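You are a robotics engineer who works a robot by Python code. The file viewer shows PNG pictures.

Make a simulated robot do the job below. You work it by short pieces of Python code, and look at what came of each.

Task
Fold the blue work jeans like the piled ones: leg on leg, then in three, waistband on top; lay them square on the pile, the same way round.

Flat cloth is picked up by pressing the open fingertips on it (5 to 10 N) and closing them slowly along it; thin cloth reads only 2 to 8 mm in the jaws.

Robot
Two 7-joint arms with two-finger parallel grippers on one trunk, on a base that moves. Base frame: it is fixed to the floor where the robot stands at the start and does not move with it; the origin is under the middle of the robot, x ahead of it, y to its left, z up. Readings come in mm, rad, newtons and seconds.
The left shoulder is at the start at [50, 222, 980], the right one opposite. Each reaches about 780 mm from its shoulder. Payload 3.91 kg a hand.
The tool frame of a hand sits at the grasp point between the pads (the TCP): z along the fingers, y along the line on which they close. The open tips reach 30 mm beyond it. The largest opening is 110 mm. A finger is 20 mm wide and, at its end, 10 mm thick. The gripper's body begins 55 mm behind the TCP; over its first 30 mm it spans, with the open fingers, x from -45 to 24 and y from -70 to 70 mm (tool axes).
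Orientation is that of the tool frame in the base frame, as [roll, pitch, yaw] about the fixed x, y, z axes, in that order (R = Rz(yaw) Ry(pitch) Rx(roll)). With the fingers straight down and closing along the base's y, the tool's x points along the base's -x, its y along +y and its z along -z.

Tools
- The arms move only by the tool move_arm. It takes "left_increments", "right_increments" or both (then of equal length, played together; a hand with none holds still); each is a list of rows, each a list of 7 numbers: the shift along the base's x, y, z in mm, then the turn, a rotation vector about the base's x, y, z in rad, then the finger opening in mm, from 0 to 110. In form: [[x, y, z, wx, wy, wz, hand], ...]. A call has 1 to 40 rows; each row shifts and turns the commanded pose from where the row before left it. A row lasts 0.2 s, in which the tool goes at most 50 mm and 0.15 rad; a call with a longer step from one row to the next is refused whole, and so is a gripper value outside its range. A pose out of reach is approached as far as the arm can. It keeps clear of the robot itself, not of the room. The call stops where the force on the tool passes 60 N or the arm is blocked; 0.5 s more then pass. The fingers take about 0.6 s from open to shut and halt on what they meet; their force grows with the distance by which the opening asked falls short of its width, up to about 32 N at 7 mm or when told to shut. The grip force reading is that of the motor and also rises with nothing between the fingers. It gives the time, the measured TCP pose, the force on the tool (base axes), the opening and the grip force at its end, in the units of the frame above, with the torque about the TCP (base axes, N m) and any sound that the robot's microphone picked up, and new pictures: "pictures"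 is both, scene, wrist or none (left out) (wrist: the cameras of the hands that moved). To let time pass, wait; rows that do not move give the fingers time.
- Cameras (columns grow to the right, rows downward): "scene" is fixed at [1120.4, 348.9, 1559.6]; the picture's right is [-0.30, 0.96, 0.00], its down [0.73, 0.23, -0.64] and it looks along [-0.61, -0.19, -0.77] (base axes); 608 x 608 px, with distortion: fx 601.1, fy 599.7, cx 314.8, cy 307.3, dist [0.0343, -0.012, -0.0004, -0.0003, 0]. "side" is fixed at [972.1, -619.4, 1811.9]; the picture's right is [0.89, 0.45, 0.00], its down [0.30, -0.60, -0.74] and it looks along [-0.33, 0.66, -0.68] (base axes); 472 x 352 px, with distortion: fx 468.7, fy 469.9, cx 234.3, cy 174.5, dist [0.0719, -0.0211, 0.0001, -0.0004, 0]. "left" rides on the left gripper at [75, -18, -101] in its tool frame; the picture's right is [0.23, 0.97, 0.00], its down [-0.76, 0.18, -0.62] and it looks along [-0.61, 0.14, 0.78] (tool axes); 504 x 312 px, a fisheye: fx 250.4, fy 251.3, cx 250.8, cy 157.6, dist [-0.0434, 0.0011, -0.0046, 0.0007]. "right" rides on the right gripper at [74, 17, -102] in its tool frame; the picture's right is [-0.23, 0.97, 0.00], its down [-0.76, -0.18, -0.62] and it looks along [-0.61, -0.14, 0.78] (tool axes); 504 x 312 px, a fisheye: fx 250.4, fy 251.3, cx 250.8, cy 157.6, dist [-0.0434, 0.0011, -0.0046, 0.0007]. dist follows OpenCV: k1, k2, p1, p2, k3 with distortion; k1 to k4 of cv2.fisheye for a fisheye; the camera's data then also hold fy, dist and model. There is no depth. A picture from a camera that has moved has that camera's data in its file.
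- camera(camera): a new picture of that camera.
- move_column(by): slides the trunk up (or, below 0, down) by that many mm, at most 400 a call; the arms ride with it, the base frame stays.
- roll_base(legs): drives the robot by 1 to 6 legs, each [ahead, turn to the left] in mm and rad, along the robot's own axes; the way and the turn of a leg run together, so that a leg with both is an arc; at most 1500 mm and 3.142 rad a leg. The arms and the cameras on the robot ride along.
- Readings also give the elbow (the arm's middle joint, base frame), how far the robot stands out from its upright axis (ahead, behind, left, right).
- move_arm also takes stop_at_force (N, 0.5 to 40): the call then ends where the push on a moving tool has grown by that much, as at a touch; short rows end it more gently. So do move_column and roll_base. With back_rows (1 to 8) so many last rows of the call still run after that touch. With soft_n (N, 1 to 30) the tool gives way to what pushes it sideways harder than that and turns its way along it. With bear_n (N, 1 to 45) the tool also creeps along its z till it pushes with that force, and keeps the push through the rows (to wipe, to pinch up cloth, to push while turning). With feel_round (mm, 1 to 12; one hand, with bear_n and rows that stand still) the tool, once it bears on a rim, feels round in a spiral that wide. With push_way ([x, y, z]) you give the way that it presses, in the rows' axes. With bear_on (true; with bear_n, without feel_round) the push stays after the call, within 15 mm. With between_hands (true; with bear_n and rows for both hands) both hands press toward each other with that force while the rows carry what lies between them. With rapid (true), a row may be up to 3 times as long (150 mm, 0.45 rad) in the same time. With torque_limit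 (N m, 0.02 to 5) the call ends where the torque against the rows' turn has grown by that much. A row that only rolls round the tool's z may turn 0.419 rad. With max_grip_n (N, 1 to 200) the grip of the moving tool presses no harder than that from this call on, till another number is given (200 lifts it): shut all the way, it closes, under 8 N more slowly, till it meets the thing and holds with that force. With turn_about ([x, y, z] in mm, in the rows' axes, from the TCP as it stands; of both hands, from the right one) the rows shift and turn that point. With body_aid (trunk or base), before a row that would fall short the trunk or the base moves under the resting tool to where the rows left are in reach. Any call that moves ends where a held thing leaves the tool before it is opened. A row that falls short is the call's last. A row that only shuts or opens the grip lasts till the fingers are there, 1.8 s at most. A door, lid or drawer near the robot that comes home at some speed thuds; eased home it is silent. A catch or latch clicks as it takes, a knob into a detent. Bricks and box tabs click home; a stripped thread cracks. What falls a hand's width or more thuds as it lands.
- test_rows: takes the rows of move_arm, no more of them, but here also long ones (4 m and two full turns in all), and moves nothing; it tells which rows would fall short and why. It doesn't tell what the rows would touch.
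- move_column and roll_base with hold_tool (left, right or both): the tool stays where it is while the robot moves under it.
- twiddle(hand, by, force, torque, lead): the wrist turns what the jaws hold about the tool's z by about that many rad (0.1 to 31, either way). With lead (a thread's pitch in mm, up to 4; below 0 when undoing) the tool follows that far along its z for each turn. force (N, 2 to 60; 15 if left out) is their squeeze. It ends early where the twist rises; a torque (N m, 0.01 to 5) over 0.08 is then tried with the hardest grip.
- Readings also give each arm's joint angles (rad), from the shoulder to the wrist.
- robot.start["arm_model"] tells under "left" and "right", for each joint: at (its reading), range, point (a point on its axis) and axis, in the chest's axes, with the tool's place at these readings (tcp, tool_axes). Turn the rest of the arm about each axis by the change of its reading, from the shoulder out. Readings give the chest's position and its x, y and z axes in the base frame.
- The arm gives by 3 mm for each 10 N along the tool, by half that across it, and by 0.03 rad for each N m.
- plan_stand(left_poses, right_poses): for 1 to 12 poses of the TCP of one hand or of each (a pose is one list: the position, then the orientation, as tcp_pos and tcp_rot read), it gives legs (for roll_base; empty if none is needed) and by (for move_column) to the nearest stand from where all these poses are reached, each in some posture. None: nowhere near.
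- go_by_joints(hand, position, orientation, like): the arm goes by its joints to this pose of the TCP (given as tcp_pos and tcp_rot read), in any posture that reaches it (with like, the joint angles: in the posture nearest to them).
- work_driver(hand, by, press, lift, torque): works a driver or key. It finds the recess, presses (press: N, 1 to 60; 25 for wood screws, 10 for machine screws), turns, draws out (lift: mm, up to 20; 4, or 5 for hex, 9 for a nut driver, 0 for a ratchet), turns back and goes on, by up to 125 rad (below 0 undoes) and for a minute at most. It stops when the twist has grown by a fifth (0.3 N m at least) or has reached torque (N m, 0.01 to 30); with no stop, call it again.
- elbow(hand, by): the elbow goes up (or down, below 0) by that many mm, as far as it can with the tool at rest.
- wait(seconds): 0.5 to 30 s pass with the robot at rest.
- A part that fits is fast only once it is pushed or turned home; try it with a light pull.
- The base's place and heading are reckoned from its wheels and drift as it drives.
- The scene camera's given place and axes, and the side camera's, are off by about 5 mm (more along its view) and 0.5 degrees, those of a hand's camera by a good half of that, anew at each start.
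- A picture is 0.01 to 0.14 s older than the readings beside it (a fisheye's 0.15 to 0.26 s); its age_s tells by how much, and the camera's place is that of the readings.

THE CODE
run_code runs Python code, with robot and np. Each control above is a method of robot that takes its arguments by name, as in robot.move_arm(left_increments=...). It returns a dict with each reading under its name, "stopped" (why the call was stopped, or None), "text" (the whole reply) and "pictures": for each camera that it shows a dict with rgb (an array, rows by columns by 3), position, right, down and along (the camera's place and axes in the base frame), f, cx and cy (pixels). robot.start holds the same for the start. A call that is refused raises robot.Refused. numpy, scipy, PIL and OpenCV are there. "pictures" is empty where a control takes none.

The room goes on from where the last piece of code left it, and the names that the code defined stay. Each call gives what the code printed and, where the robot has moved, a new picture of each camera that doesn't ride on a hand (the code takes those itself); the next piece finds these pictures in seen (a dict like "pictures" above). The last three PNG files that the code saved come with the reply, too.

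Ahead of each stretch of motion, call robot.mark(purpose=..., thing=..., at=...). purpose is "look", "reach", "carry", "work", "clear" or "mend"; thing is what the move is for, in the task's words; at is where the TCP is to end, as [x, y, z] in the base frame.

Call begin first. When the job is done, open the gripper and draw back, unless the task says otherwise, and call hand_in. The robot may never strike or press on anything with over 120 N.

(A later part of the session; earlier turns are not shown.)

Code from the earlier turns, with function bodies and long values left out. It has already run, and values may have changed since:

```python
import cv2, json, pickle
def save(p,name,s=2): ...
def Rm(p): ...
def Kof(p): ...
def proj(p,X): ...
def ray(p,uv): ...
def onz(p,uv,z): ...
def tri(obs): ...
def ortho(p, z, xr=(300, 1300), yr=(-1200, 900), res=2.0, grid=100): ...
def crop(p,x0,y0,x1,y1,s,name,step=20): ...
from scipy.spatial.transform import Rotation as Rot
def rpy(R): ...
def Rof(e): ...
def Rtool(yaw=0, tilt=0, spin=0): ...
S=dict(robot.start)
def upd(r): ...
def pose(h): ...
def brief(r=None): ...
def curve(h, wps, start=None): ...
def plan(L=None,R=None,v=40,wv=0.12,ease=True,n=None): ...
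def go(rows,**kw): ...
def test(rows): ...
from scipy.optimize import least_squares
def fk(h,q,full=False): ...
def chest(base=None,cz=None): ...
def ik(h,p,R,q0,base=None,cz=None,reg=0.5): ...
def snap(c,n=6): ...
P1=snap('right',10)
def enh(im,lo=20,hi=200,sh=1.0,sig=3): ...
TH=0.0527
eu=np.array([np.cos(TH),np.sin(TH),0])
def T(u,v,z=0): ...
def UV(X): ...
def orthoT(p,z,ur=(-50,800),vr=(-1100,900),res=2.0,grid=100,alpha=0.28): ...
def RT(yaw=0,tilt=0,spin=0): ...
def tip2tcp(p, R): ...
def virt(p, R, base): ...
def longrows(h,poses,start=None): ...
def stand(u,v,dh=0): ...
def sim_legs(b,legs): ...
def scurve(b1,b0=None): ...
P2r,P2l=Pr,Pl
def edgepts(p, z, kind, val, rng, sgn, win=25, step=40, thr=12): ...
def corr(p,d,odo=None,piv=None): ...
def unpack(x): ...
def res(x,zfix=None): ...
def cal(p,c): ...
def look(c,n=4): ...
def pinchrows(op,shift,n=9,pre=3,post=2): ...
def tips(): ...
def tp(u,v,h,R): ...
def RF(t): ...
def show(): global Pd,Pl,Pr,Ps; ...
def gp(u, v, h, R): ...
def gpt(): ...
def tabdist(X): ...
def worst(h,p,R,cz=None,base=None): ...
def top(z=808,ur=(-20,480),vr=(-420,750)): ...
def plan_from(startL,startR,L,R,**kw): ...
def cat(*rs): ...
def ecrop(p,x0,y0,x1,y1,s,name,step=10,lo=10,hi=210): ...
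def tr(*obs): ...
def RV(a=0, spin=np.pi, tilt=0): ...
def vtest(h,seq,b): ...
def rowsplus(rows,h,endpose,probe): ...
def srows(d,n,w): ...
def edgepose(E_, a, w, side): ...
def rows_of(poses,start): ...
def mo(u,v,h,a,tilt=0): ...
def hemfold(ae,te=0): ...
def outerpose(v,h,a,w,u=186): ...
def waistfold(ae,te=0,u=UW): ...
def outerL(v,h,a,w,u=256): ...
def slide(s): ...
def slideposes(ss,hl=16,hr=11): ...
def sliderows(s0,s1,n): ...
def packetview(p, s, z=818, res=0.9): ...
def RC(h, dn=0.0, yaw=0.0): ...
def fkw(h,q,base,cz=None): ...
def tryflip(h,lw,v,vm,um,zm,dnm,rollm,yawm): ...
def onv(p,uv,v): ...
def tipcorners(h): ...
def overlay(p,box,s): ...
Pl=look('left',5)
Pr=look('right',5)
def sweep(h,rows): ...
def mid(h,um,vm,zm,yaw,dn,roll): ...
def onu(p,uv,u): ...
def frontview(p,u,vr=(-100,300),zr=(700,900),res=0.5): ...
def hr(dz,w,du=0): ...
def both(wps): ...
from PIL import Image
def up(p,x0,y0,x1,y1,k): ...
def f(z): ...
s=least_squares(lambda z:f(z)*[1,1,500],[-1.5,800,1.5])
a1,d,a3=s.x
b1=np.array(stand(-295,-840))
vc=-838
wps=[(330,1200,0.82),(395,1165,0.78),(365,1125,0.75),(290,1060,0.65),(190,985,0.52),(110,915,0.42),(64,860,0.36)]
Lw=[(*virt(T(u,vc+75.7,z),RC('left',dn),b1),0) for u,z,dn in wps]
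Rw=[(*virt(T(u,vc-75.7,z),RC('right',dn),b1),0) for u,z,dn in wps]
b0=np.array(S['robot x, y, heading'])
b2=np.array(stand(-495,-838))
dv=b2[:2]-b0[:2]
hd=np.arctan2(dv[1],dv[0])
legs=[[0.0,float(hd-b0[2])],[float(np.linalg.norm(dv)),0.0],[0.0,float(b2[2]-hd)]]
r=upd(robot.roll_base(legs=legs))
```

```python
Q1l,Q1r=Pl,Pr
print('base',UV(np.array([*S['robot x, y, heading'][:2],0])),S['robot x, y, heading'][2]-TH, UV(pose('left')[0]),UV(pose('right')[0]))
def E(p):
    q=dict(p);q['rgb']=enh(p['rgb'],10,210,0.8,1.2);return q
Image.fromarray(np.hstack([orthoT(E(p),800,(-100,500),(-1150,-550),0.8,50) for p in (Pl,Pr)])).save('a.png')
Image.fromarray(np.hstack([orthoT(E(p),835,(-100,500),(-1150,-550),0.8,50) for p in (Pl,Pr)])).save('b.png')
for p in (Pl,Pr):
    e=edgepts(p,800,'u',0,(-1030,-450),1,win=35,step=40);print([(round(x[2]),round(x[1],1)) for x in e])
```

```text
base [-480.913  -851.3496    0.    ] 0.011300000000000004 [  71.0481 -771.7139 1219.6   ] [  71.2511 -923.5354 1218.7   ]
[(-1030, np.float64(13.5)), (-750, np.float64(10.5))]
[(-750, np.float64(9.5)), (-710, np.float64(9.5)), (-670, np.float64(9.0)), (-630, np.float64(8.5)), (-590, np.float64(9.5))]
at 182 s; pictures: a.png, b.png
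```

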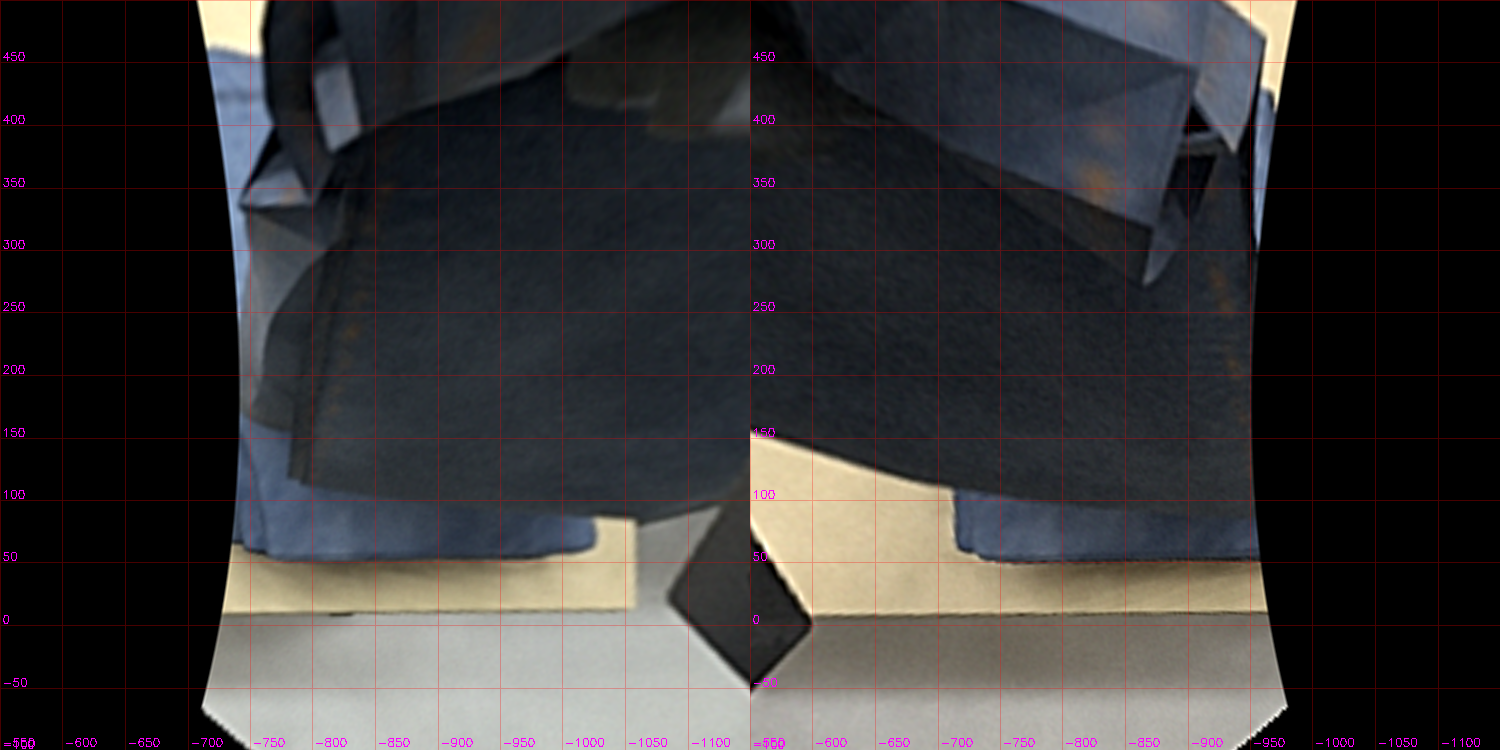

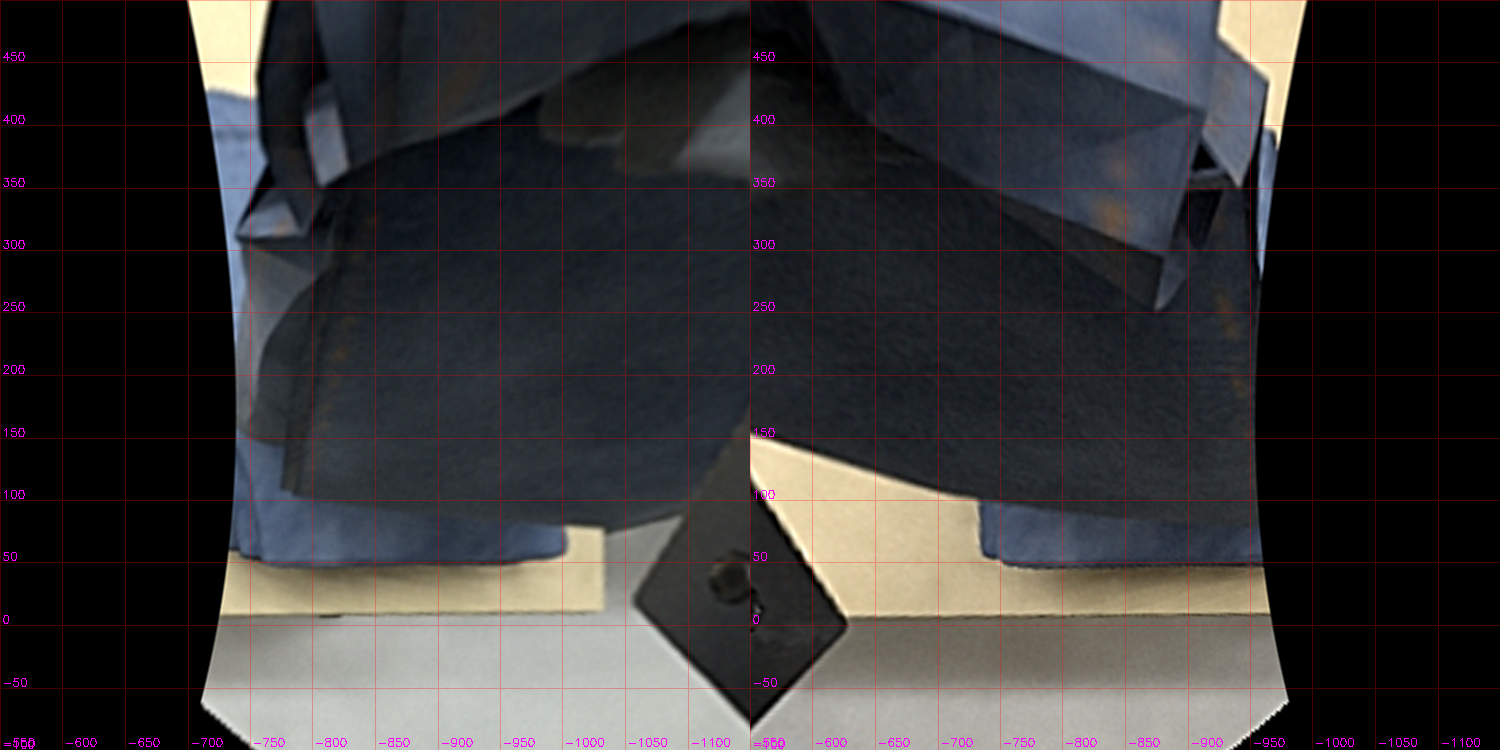

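```python
r=upd(robot.roll_base(legs=[[185.0,0.0]]));brief(r)
Pr=look('right');Pl=look('left');Q2l,Q2r=Pl,Pr
print('base',UV(np.array([*S['robot x, y, heading'][:2],0])),S['robot x, y, heading'][2]-TH, UV(pose('left')[0]),UV(pose('right')[0]))
save(np.hstack([Pl['rgb'],Pr['rgb']]),'w.png',1.6)
Image.fromarray(np.hstack([orthoT(E(p),835,(-100,500),(-1150,-550),0.8,50) for p in (Pl,Pr)])).save('b.png')
for p in (Pl,Pr):
    e=edgepts(p,800,'u',10,(-1030,-450),1,win=22,step=30);print([(round(x[2]),round(float(x[1]),1)) for x in e])
```

```text
t 183.5 stopped None base [309.8, -867.5, 0.066] chest [313.6, -866.7, 1231.1]
  left [860.3, -755.1, 1217.6] [2.428, -0.002, 1.623] F [0.3, 0.8, -3.1] w 9.5 g 28.0 elb [629.0, -607.0, 1142.0]
  right [868.4, -906.3, 1216.6] [-2.433, 0.003, -1.532] F [0.2, -0.3, -3.8] w 13.5 g 32.2 elb [661.0, -1086.0, 1147.0]
base [-291.5543 -853.3269    0.    ] 0.013300000000000006 [ 264.1022 -770.0809 1217.6   ] [ 264.2264 -921.4976 1216.6   ]
[]
[(-670, 14.5), (-640, 12.0), (-610, 12.0), (-580, 12.0), (-550, 11.5), (-520, 11.5), (-490, 11.0), (-460, 10.5)]
at 184 s; pictures: scene, side, w.png, b.png
```

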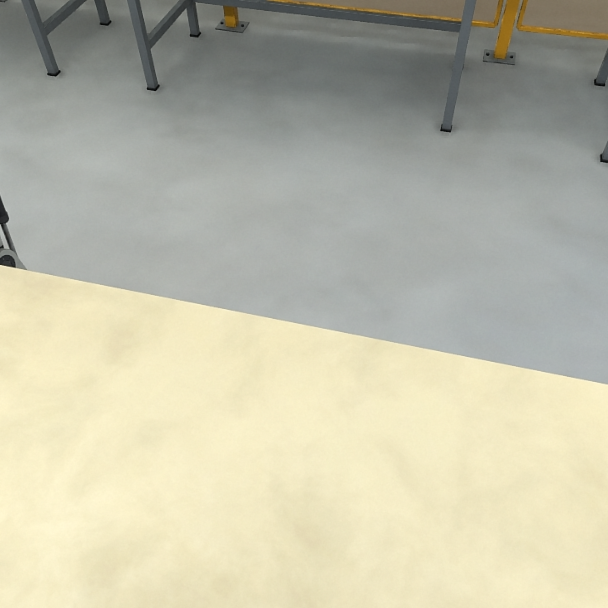

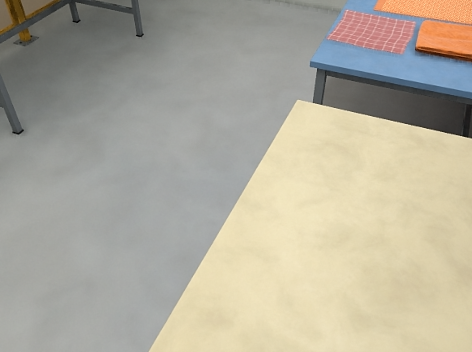

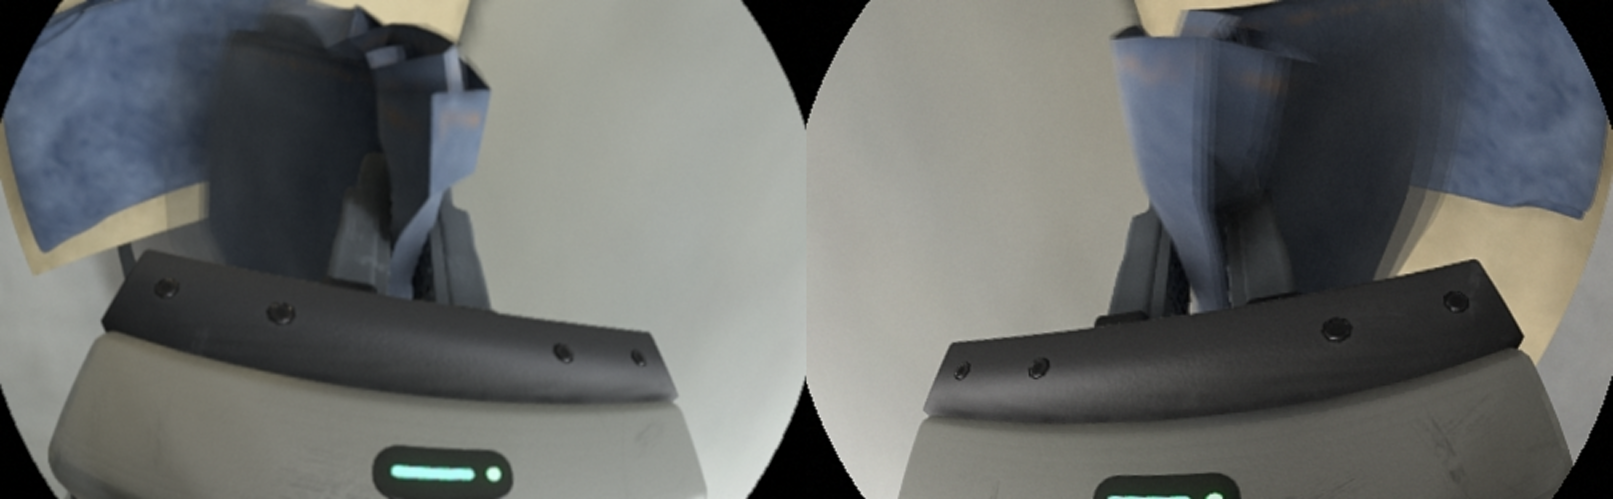

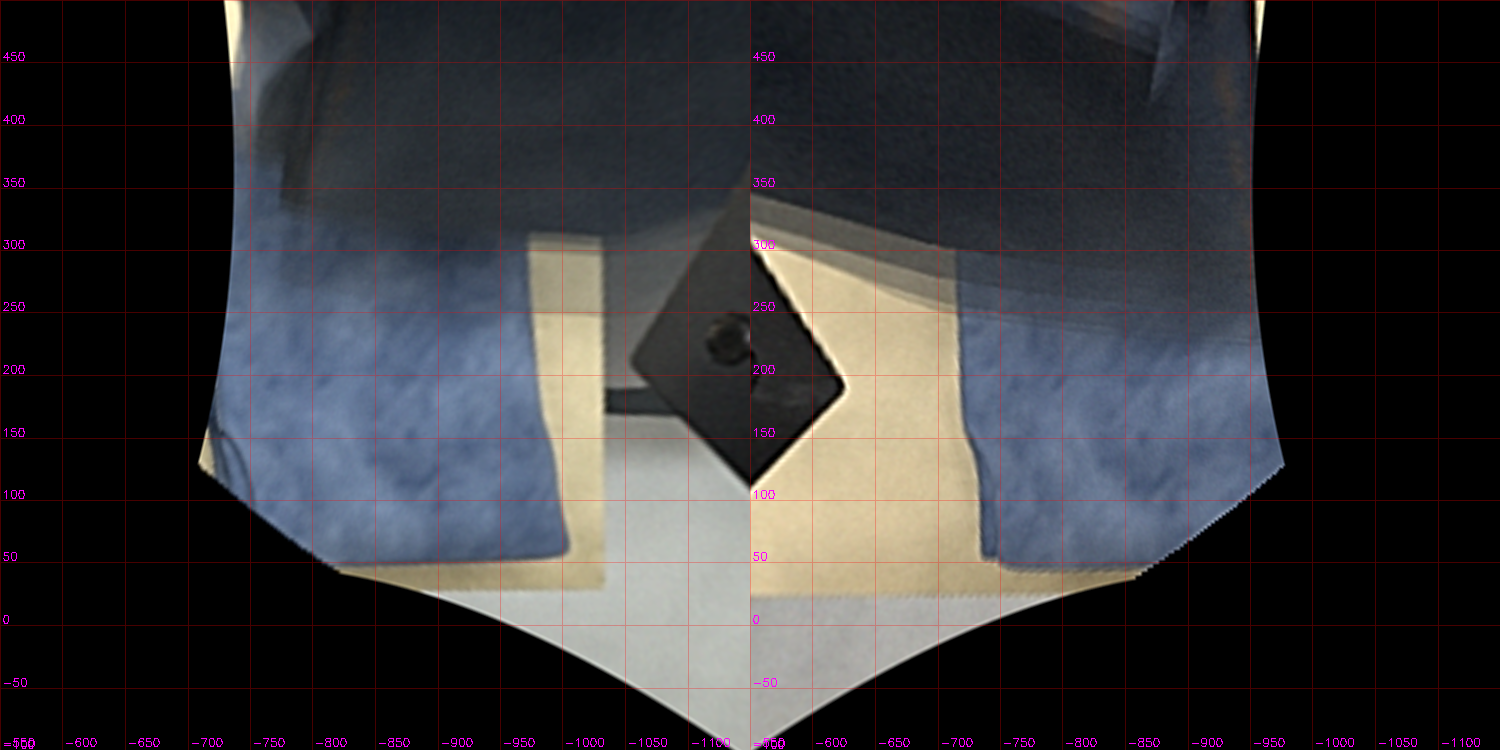

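```python
Pr=look('right',6);Pl=look('left',6);Pr=look('right',8);Pl=look('left',8);Q2l,Q2r=Pl,Pr
ecrop(Pl,0,0,170,190,5,'a.png',10)
ecrop(Pr,340,0,504,190,5,'b.png',10)
Image.fromarray(np.hstack([np.array(Image.open('a.png')),np.array(Image.open('b.png'))])).save('a.png')
# height by stereo correlation
def ncc(a,b):
    a=a-cv2.GaussianBlur(a,(0,0),12);b=b-cv2.GaussianBlur(b,(0,0),12);return (a*b).sum()/np.sqrt((a*a).sum()*(b*b).sum())
for ur,vr in(((110,220),(-940,-770)),((110,220),(-850,-770)),((110,220),(-940,-860))):
    sc=[(ncc(*[orthoT(p,z,ur,vr,1.0,0)[...,2].astype(np.float32) for p in(Pl,Pr)]),z) for z in range(805,875,2)]
    print(ur,vr,sorted(sc)[-3:])
Image.fromarray(np.hstack([orthoT(E(p),835,(0,450),(-1080,-630),0.5,50) for p in (Pl,Pr)])).save('b.png')
```

```text
(110, 220) (-940, -770) [(np.float32(0.83904386), 851), (np.float32(0.8781145), 855), (np.float32(0.8813036), 853)]
(110, 220) (-850, -770) [(np.float32(0.8219622), 849), (np.float32(0.8580618), 853), (np.float32(0.8581498), 851)]
(110, 220) (-940, -860) [(np.float32(0.8987944), 857), (np.float32(0.8992069), 853), (np.float32(0.92926735), 855)]
at 190 s; pictures: a.png, b.png
```

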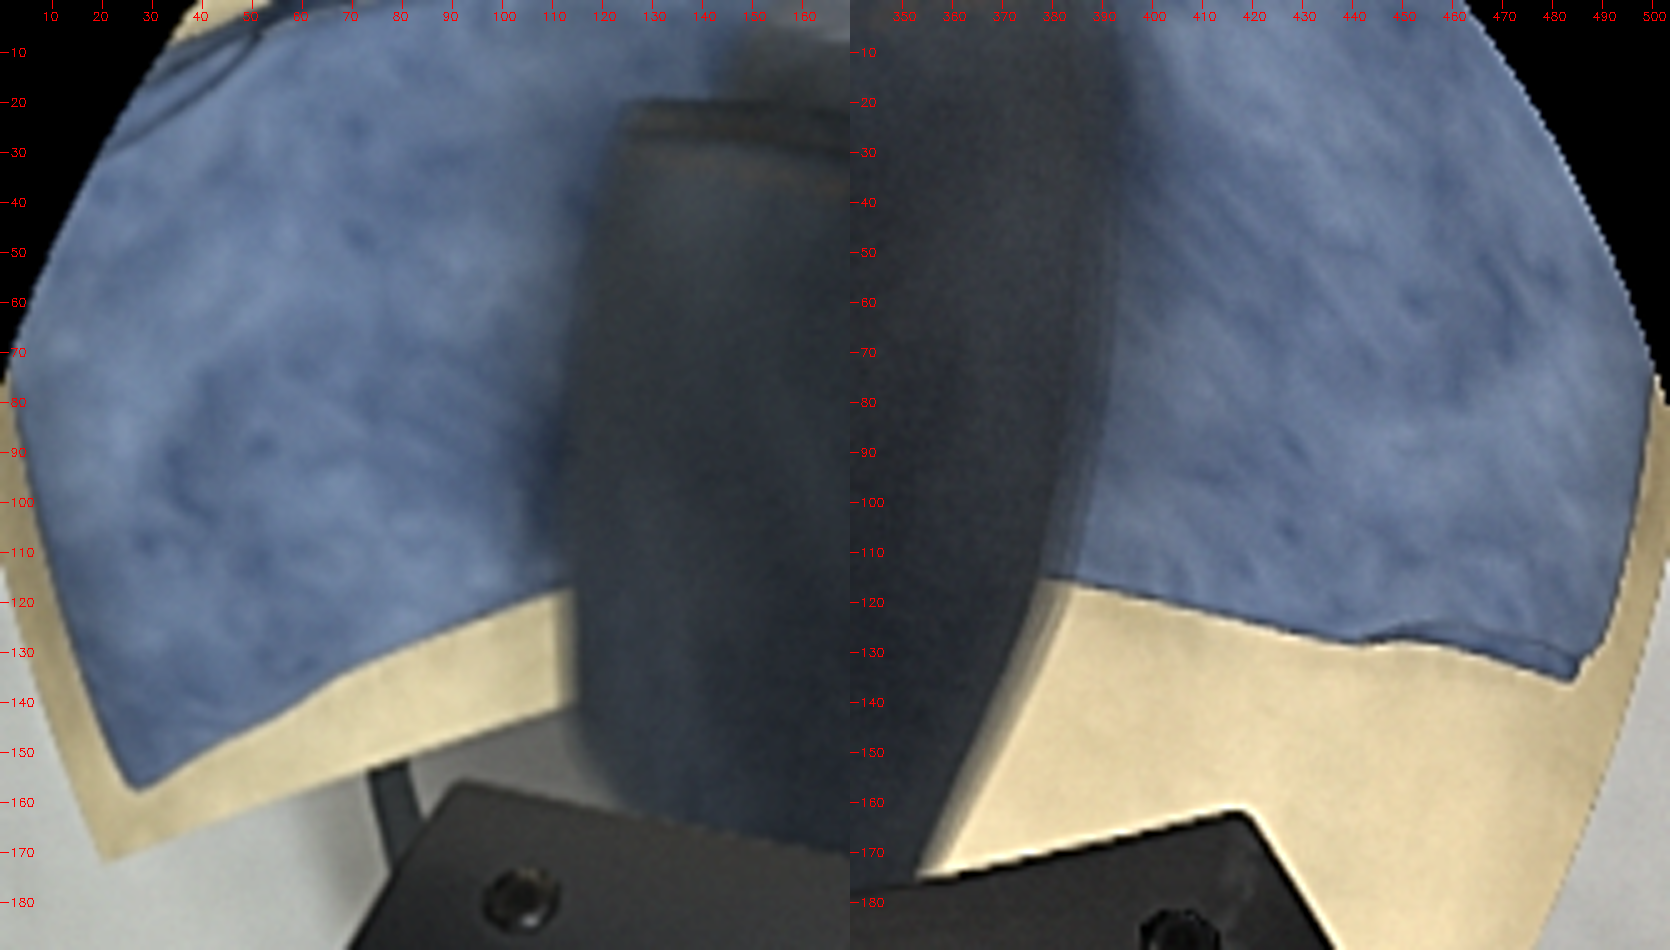

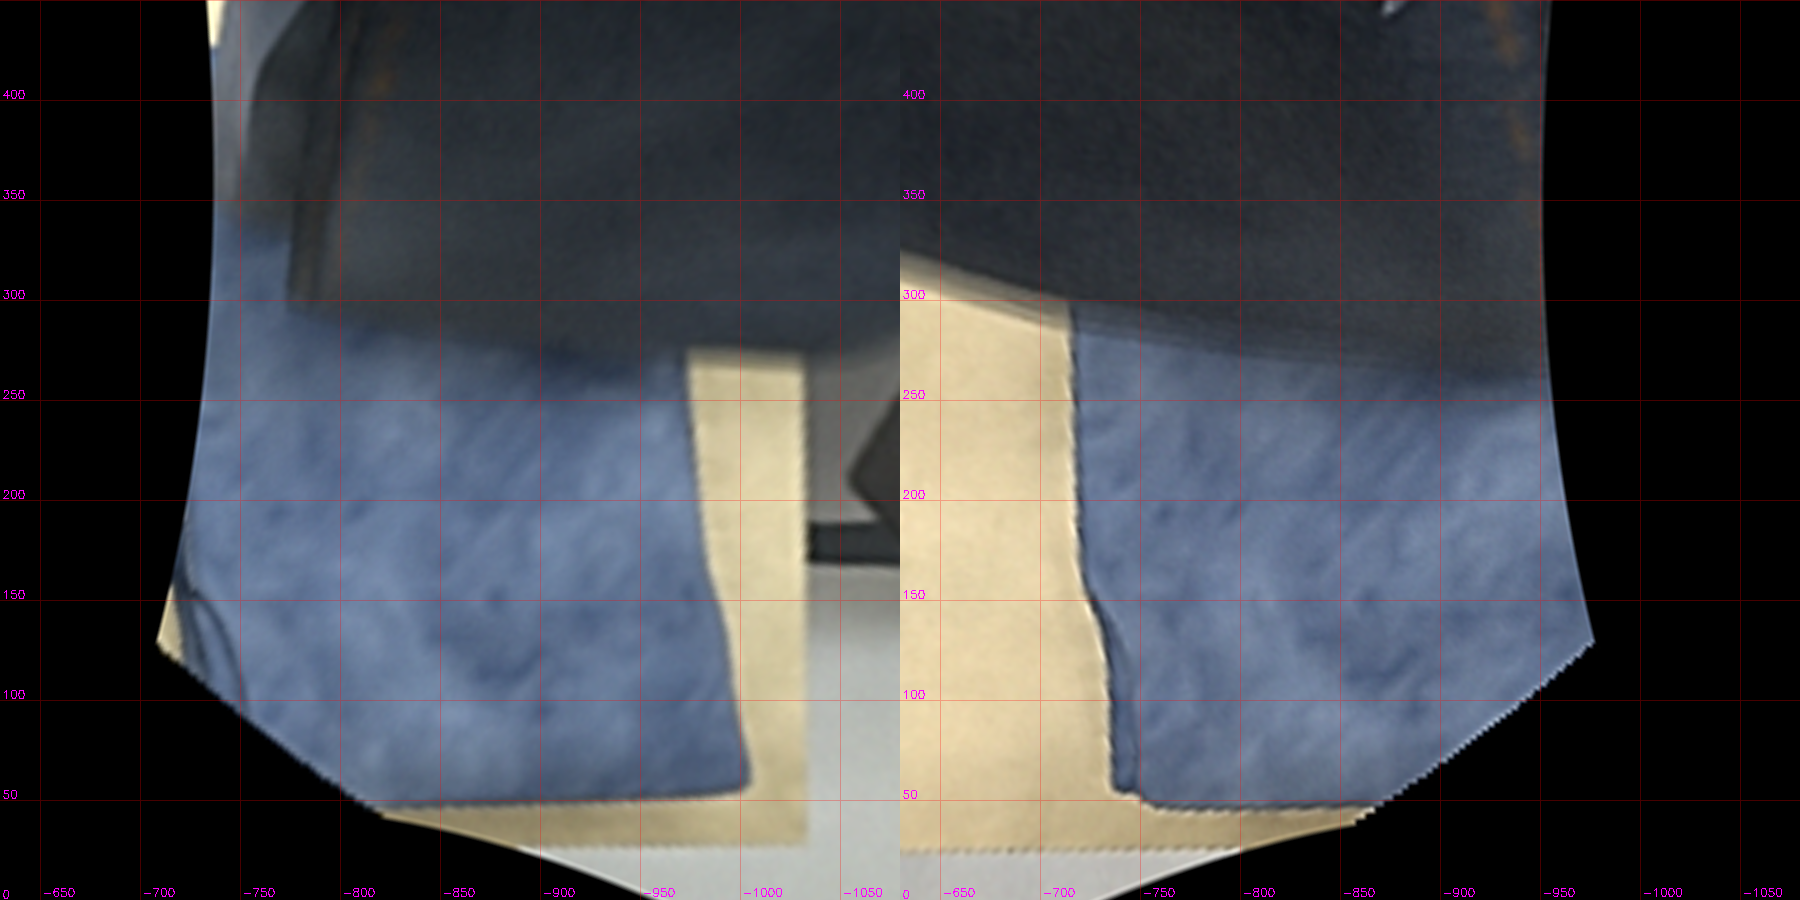

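```python
YW=0.025
def hands(u,z,dn,w=0,dv=0):
    vc=-848.7+YW*(u-222)+dv
    return (T(u-YW*75.7,vc+75.7,z+0.5),RC('left',dn,YW),w),(T(u+YW*75.7,vc-75.7,z-0.5),RC('right',dn,YW),w)
def both2(wps,**kw):
    hs=[hands(*w) for w in wps];return plan(L=[h[0] for h in hs],R=[h[1] for h in hs],**kw)
print(RC('left',0,YW)[:,2],eu,np.arctan2(RC('left',0,YW)[1,2],RC('left',0,YW)[0,2]))
def smooth(goal,N):
    s=np.linspace(0,1,N+1);s=s*s*(3-2*s);out={}
    for h,(p,R,w) in zip(('left','right'),goal):
        p0,R0=pose(h);rv=Rot.from_matrix(R@R0.T).as_rotvec()
        out[h+'_increments']=[[float(x) for x in np.r_[(p-p0)*d,rv*d,w]] for d in np.diff(s)]
    return out
rA=smooth(hands(398,1180,0.85),8)
rB=both2([(385,1150,0.85),(325,1122,0.84),(245,1078,0.78),(168,1010,0.63),(112,940,0.45),(78,880,0.26)],v=30,wv=0.08)
t=test(rA)
t2=test(both2([(398,1180,0.85),(385,1150,0.85),(325,1122,0.84),(245,1078,0.78),(168,1010,0.63),(112,940,0.45),(78,880,0.26),(78,895,0.26),(-10,900,0.26)],v=40))
if 'every row' in t['text'] and 'every row' in t2['text']:
    robot.mark(purpose='carry',thing='folded blue work jeans onto the pile',at=[float(x) for x in T(78,-852,880)])
    r=go(rA)
    Pr=look('right');Pl=look('left');Q3l,Q3r=Pl,Pr
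    save(np.hstack([Pl['rgb'],Pr['rgb']]),'w.png',1.6)
    Image.fromarray(np.hstack([orthoT(E(p),850,(100,550),(-1080,-630),0.5,50) for p in (Pl,Pr)])).save('b.png')
```

```text
[ 0.997   0.0776 -0.    ] [0.9986 0.0527 0.    ] 0.07769999999999998
8 rows: every row is in reach
23 rows: left hand would fall short: row 22, 23 (row 22: the arm would meet the robot's body; short by 20.0 mm and 0.0 rad; no clear posture reaches the last pose from here; it does with the base -100.0 mm ahead and 0.0 to the left; it does with the tool turned by [-0.035, 0.524, 0.0] rad about the base axes; with body_aid the robot looks for a place from which the rows are in reach)
right hand would fall short: row 22, 23 (row 22: the arm would meet the robot's body; short by 30.0 mm and 0.0 rad; no clear posture reaches the last pose from here; it does with the base -100.0 mm ahead and 0.0 to the left; it does with the tool turned by [-0.035, 0.524, 0.0] rad about the base axes; with body_aid the robot looks for a place from which the rows are in reach)
at 191 s; pictures: scene, side
```

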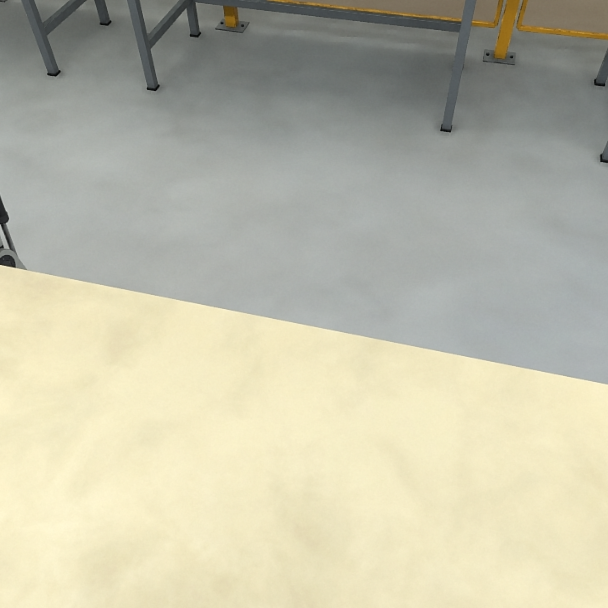

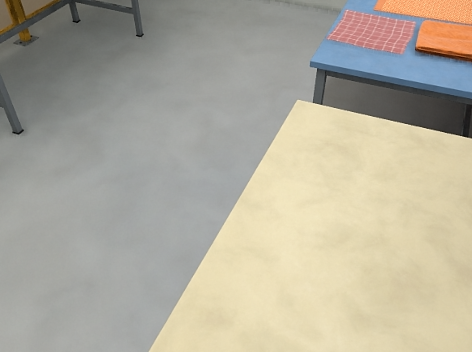

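```python
t2=test(both2([(398,1180,0.85),(385,1150,0.85),(325,1122,0.84),(245,1078,0.78),(168,1010,0.63),(112,940,0.45),(78,880,0.26),(78,895,0.26),(40,896,0.3),(18,905,0.4),(15,960,0.6)],v=40))
if 'every row' in t2['text']:
    robot.mark(purpose='carry',thing='folded blue work jeans onto the pile',at=[float(x) for x in T(78,-852,880)])
    r=go(rA)
    Pr=look('right');Pl=look('left');Q3l,Q3r=Pl,Pr
    save(np.hstack([Pl['rgb'],Pr['rgb']]),'w.png',1.6)
    Image.fromarray(np.hstack([orthoT(E(p),850,(100,550),(-1080,-630),0.5,50) for p in (Pl,Pr)])).save('b.png')
```

```text
24 rows: left hand would fall short: row 21 (row 21: the arm would meet the robot's body; short by 10.0 mm and 0.017 rad; another posture of the arm reaches the last pose; with body_aid the robot looks for a place from which the rows are in reach)
right hand would fall short: row 21 (row 21: the arm would meet the robot's body; short by 21.0 mm and 0.052 rad; another posture of the arm reaches the last pose; with body_aid the robot looks for a place from which the rows are in reach)
at 191 s; pictures: scene, side
```

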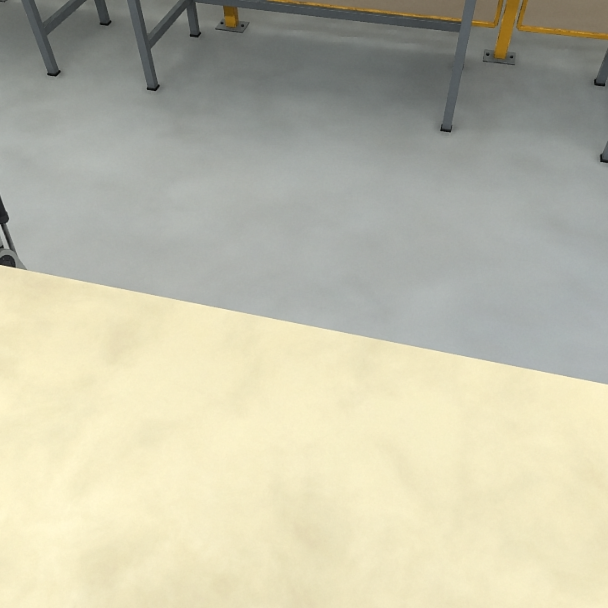

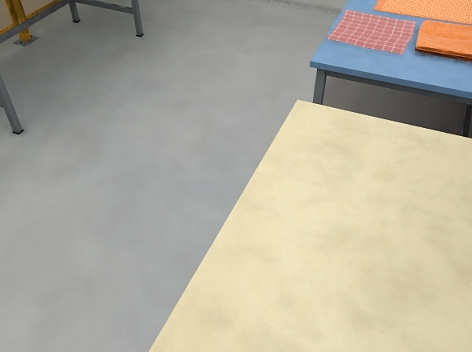

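```python
t2=test(both2([(398,1180,0.85),(385,1150,0.85),(325,1122,0.84),(245,1078,0.78),(168,1010,0.63),(112,940,0.45),(78,880,0.26),(78,895,0.26),(55,895,0.26)],v=40))
if 'every row' in t2['text']:
    robot.mark(purpose='carry',thing='folded blue work jeans onto the pile',at=[float(x) for x in T(78,-852,880)])
    r=go(rA)
    Pr=look('right');Pl=look('left');Q3l,Q3r=Pl,Pr
    save(np.hstack([Pl['rgb'],Pr['rgb']]),'w.png',1.6)
    Image.fromarray(np.hstack([orthoT(E(p),850,(100,550),(-1080,-630),0.5,50) for p in (Pl,Pr)])).save('b.png')
```

```text
21 rows: every row is in reach
t 192.5 stopped None base [309.7, -867.6, 0.066] chest [311.4, -867.0, 1231.1]
  left [989.8, -746.9, 1181.1] [2.417, -0.002, 1.646] F [-1.3, 1.4, -2.5] w 9.5 g 28.1 elb [641.0, -637.0, 1184.0]
  right [1001.7, -898.0, 1180.0] [-2.422, 0.007, -1.497] F [-0.4, -0.9, -3.6] w 13.5 g 32.2 elb [668.0, -1055.0, 1188.0]
at 193 s; pictures: scene, side, w.png, b.png
```

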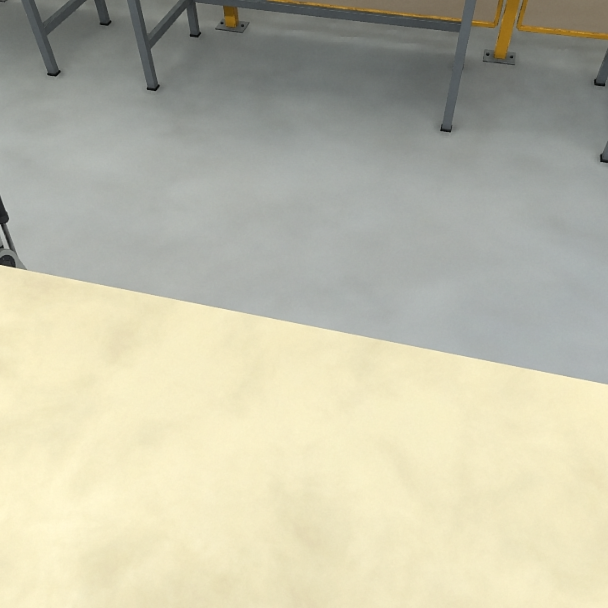

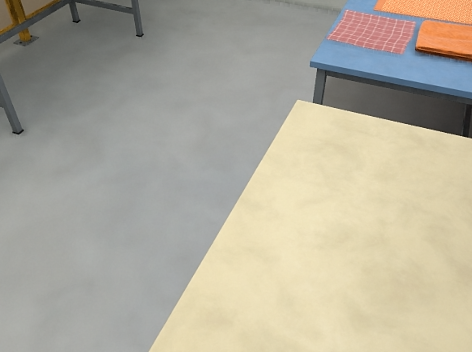

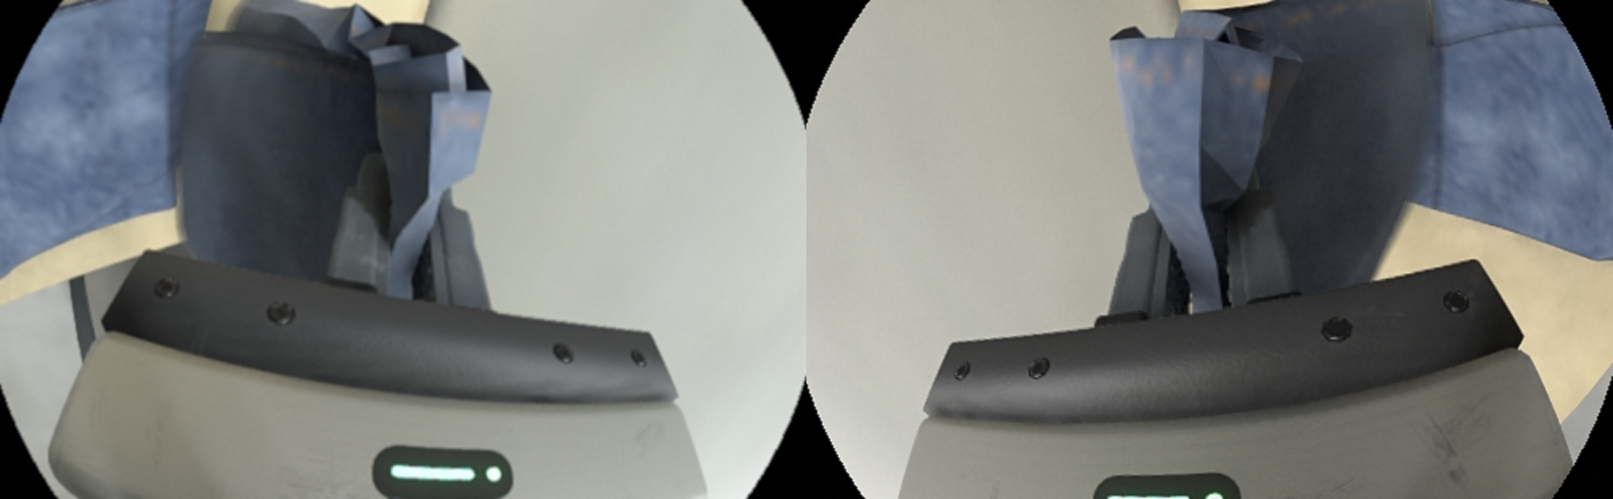

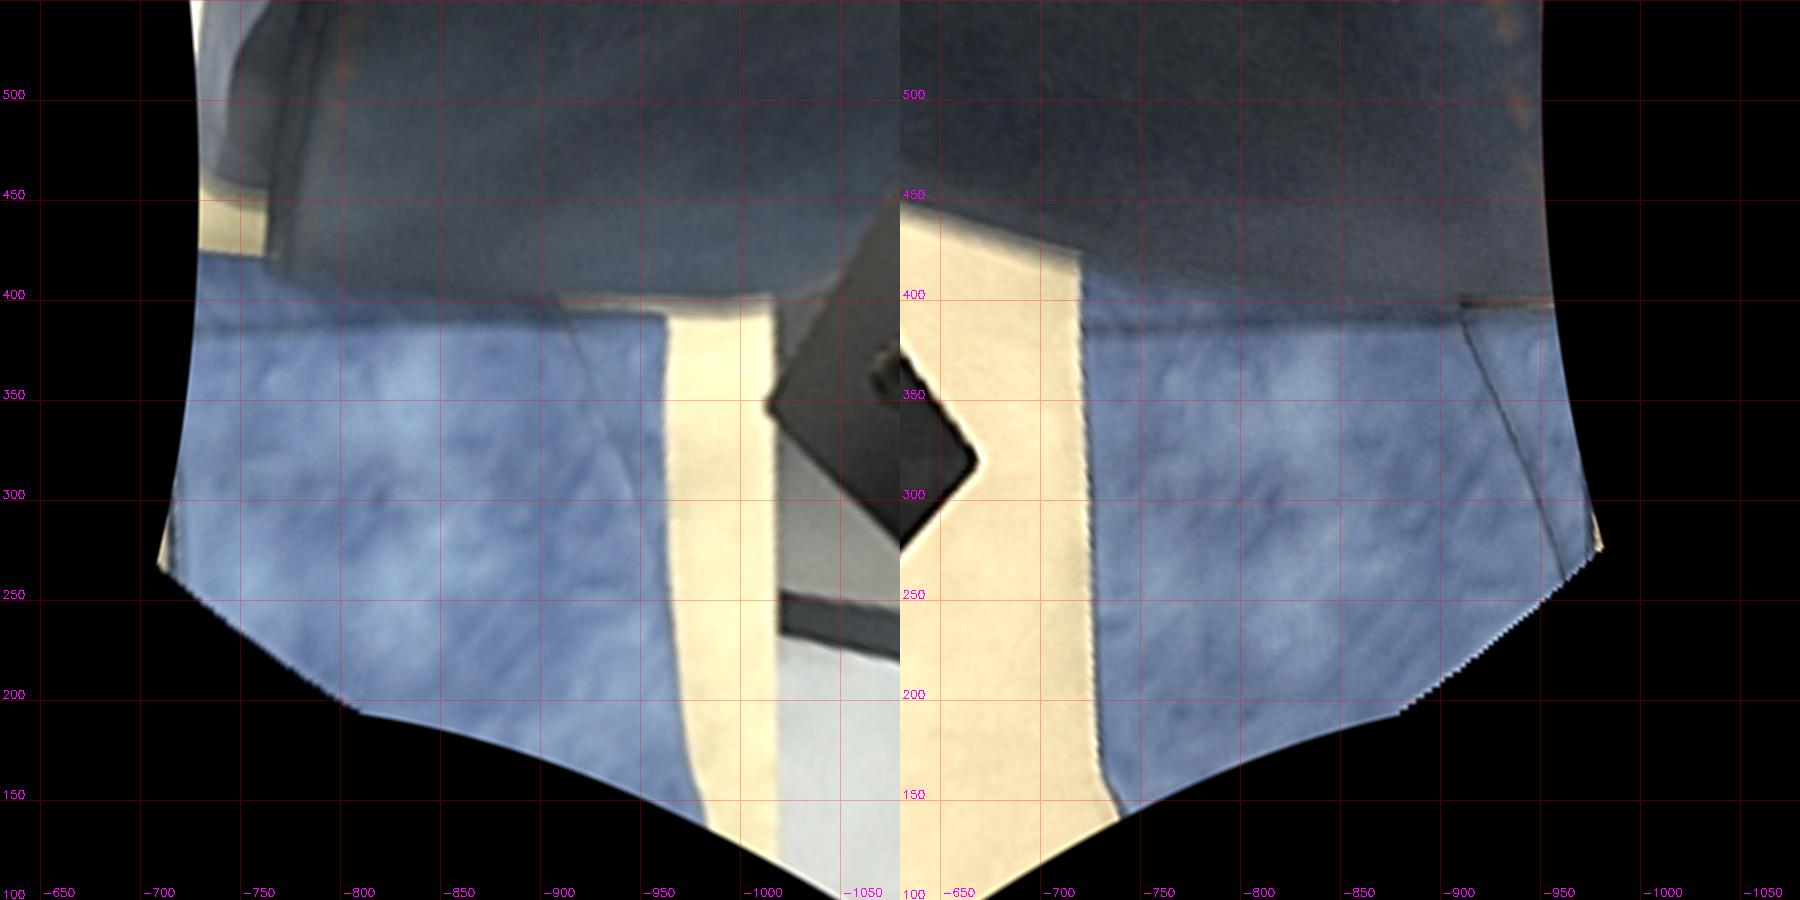

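```python
YW=0.035
def hands(u,z,dn,w=0,dv=0):
    vc=-847.5+YW*(u-222)+dv
    return (T(u-YW*75.7,vc+75.7,z+0.5),RC('left',dn,YW),w),(T(u+YW*75.7,vc-75.7,z-0.5),RC('right',dn,YW),w)
rB=both2([(374,1152,0.85),(318,1120,0.84),(242,1076,0.78),(167,1008,0.63)],v=22,wv=0.06)
t=test(rB)
if 'every row' in t['text']:
    r=go(rB)
    Pr=look('right');Pl=look('left');Q4l,Q4r=Pl,Pr
    save(enh(np.hstack([Pl['rgb'],Pr['rgb']]),10,210,0.8,1.2),'w.png',1.8)
    Image.fromarray(np.hstack([orthoT(E(p),852,(-50,400),(-1080,-630),0.5,50) for p in (Pl,Pr)])).save('b.png')
```

```text
15 rows: every row is in reach
t 198.8 stopped None base [309.7, -867.5, 0.066] chest [311.1, -866.7, 1231.1]
  left [759.9, -764.2, 1009.6] [2.204, 0.002, 1.663] F [-0.3, 1.2, -0.7] w 9.5 g 27.9 elb [498.0, -544.0, 993.0]
  right [773.6, -914.0, 1009.0] [-2.201, -0.005, -1.483] F [1.4, -0.7, -3.9] w 13.3 g 31.7 elb [538.0, -1175.0, 999.0]
at 199 s; pictures: scene, side, w.png, b.png
```

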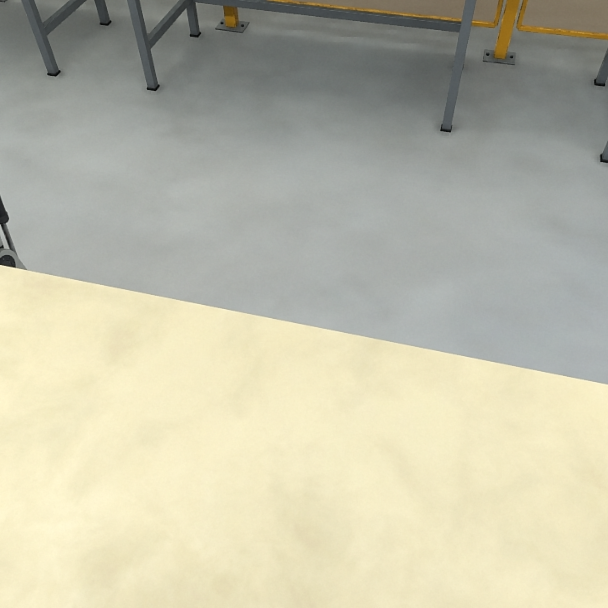

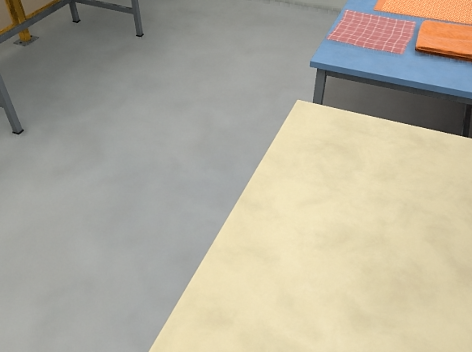

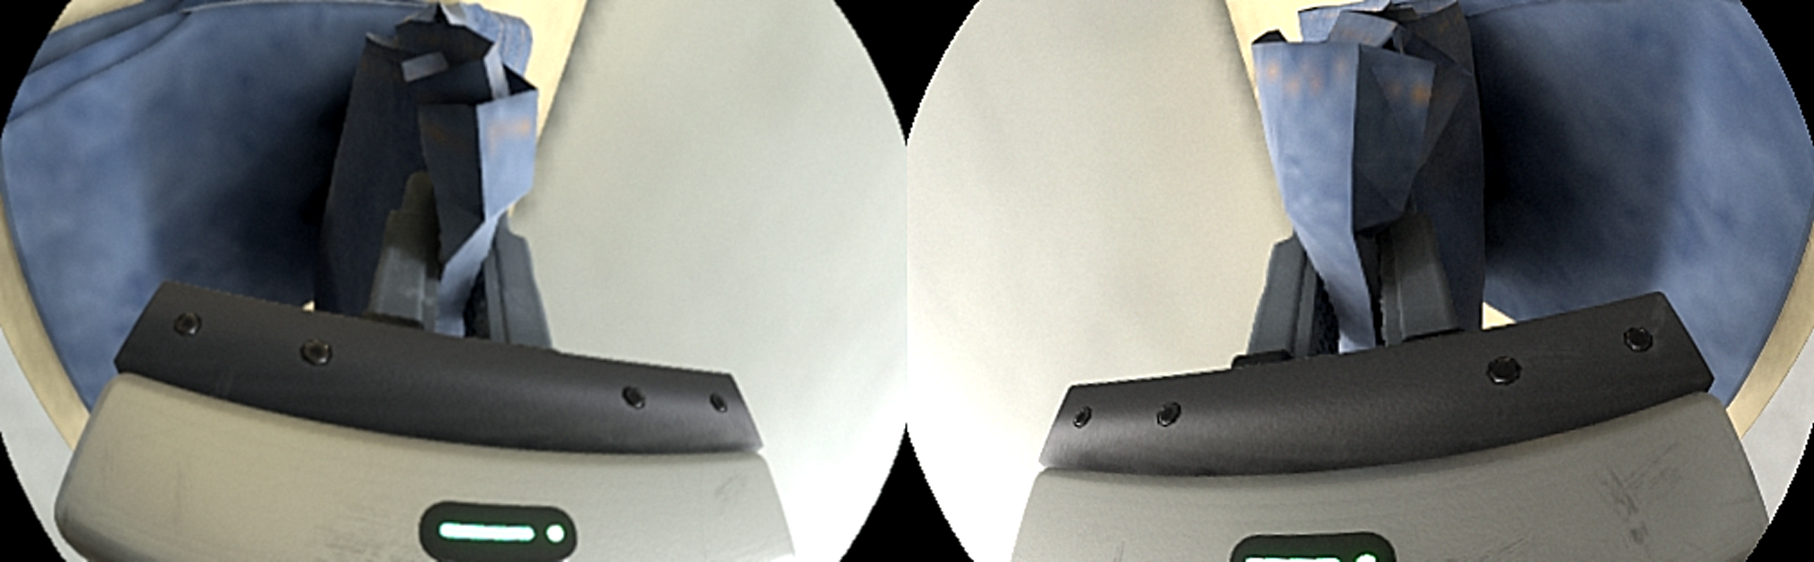

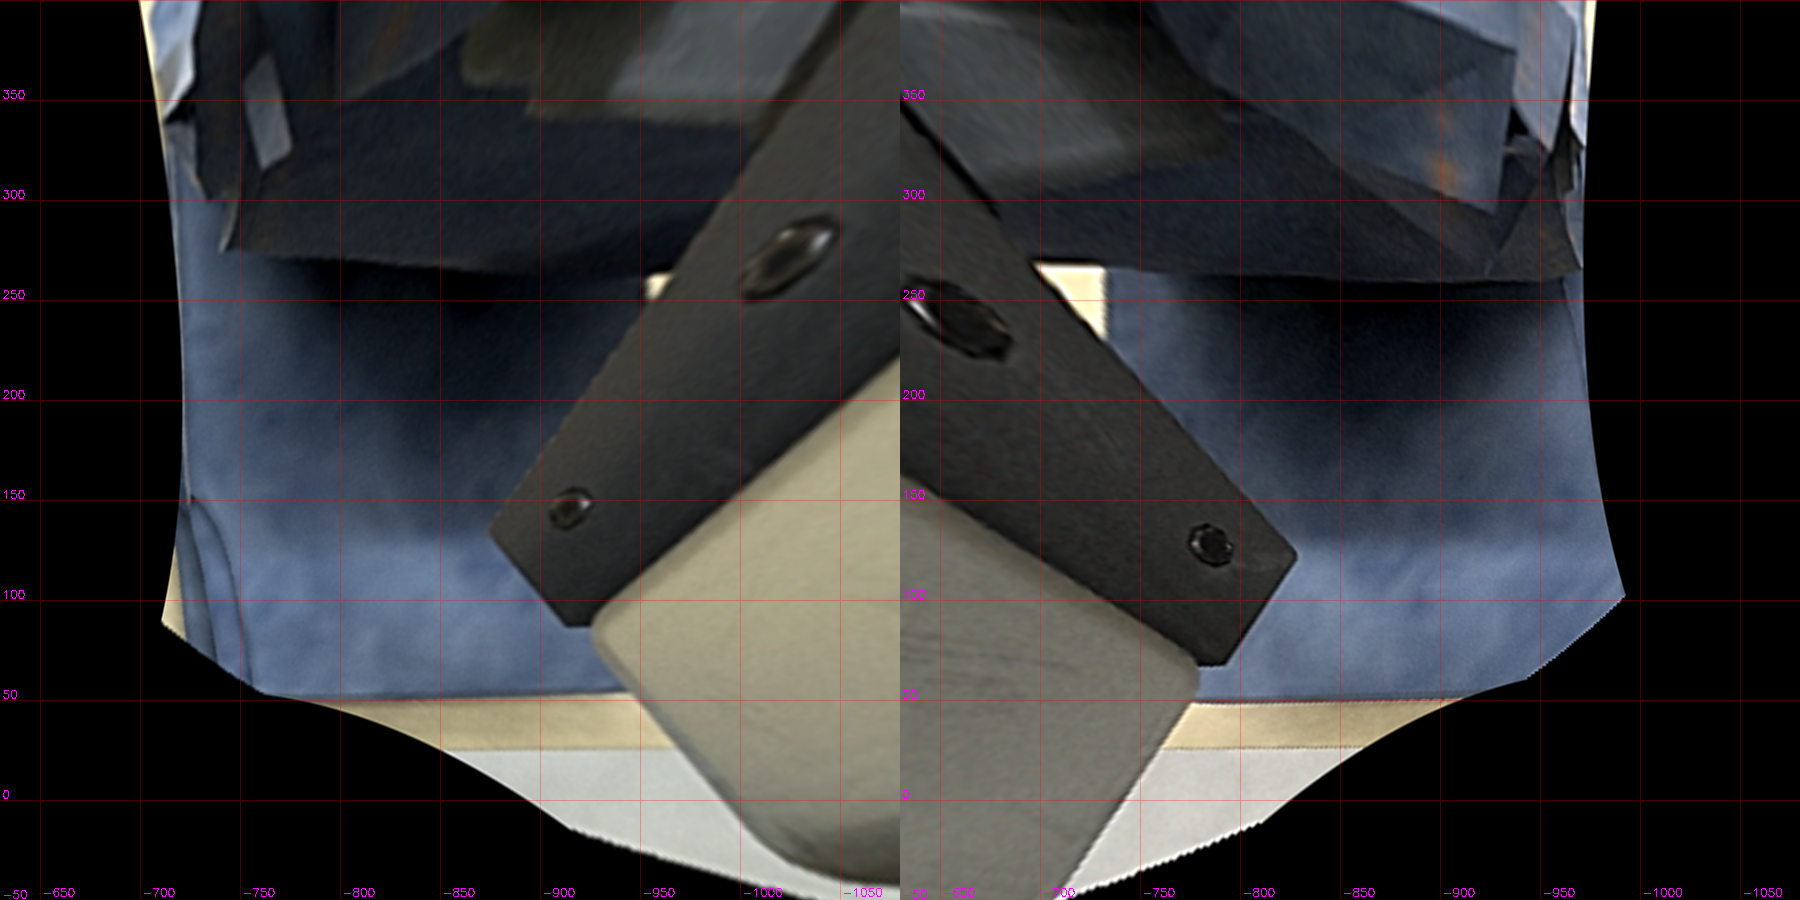

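```python
rC=both2([(110,940,0.45),(76,881,0.26)],v=20,wv=0.06)
t=test(rC)
if 'every row' in t['text']:
    r=go(rC)
    Pr=look('right');Pl=look('left');Q5l,Q5r=Pl,Pr
    save(enh(np.hstack([Pl['rgb'],Pr['rgb']]),10,210,0.8,1.2),'w.png',1.8)
    print(UV(pose('left')[0]),UV(pose('right')[0]))
```

```text
9 rows: every row is in reach
t 201.5 stopped None base [309.7, -867.5, 0.066] chest [311.1, -866.8, 1231.1]
  left [670.7, -771.3, 881.9] [1.831, 0.002, 1.655] F [0.4, 1.7, 0.2] w 9.5 g 27.5 elb [391.0, -517.0, 964.0]
  right [684.0, -923.1, 880.4] [-1.824, -0.005, -1.48] F [4.7, -0.3, -2.4] w 13.3 g 31.8 elb [428.0, -1216.0, 967.9]
[  73.9121 -776.2711  881.9   ] [  79.1974 -928.5609  880.4   ]
at 202 s; pictures: scene, side, w.png
```

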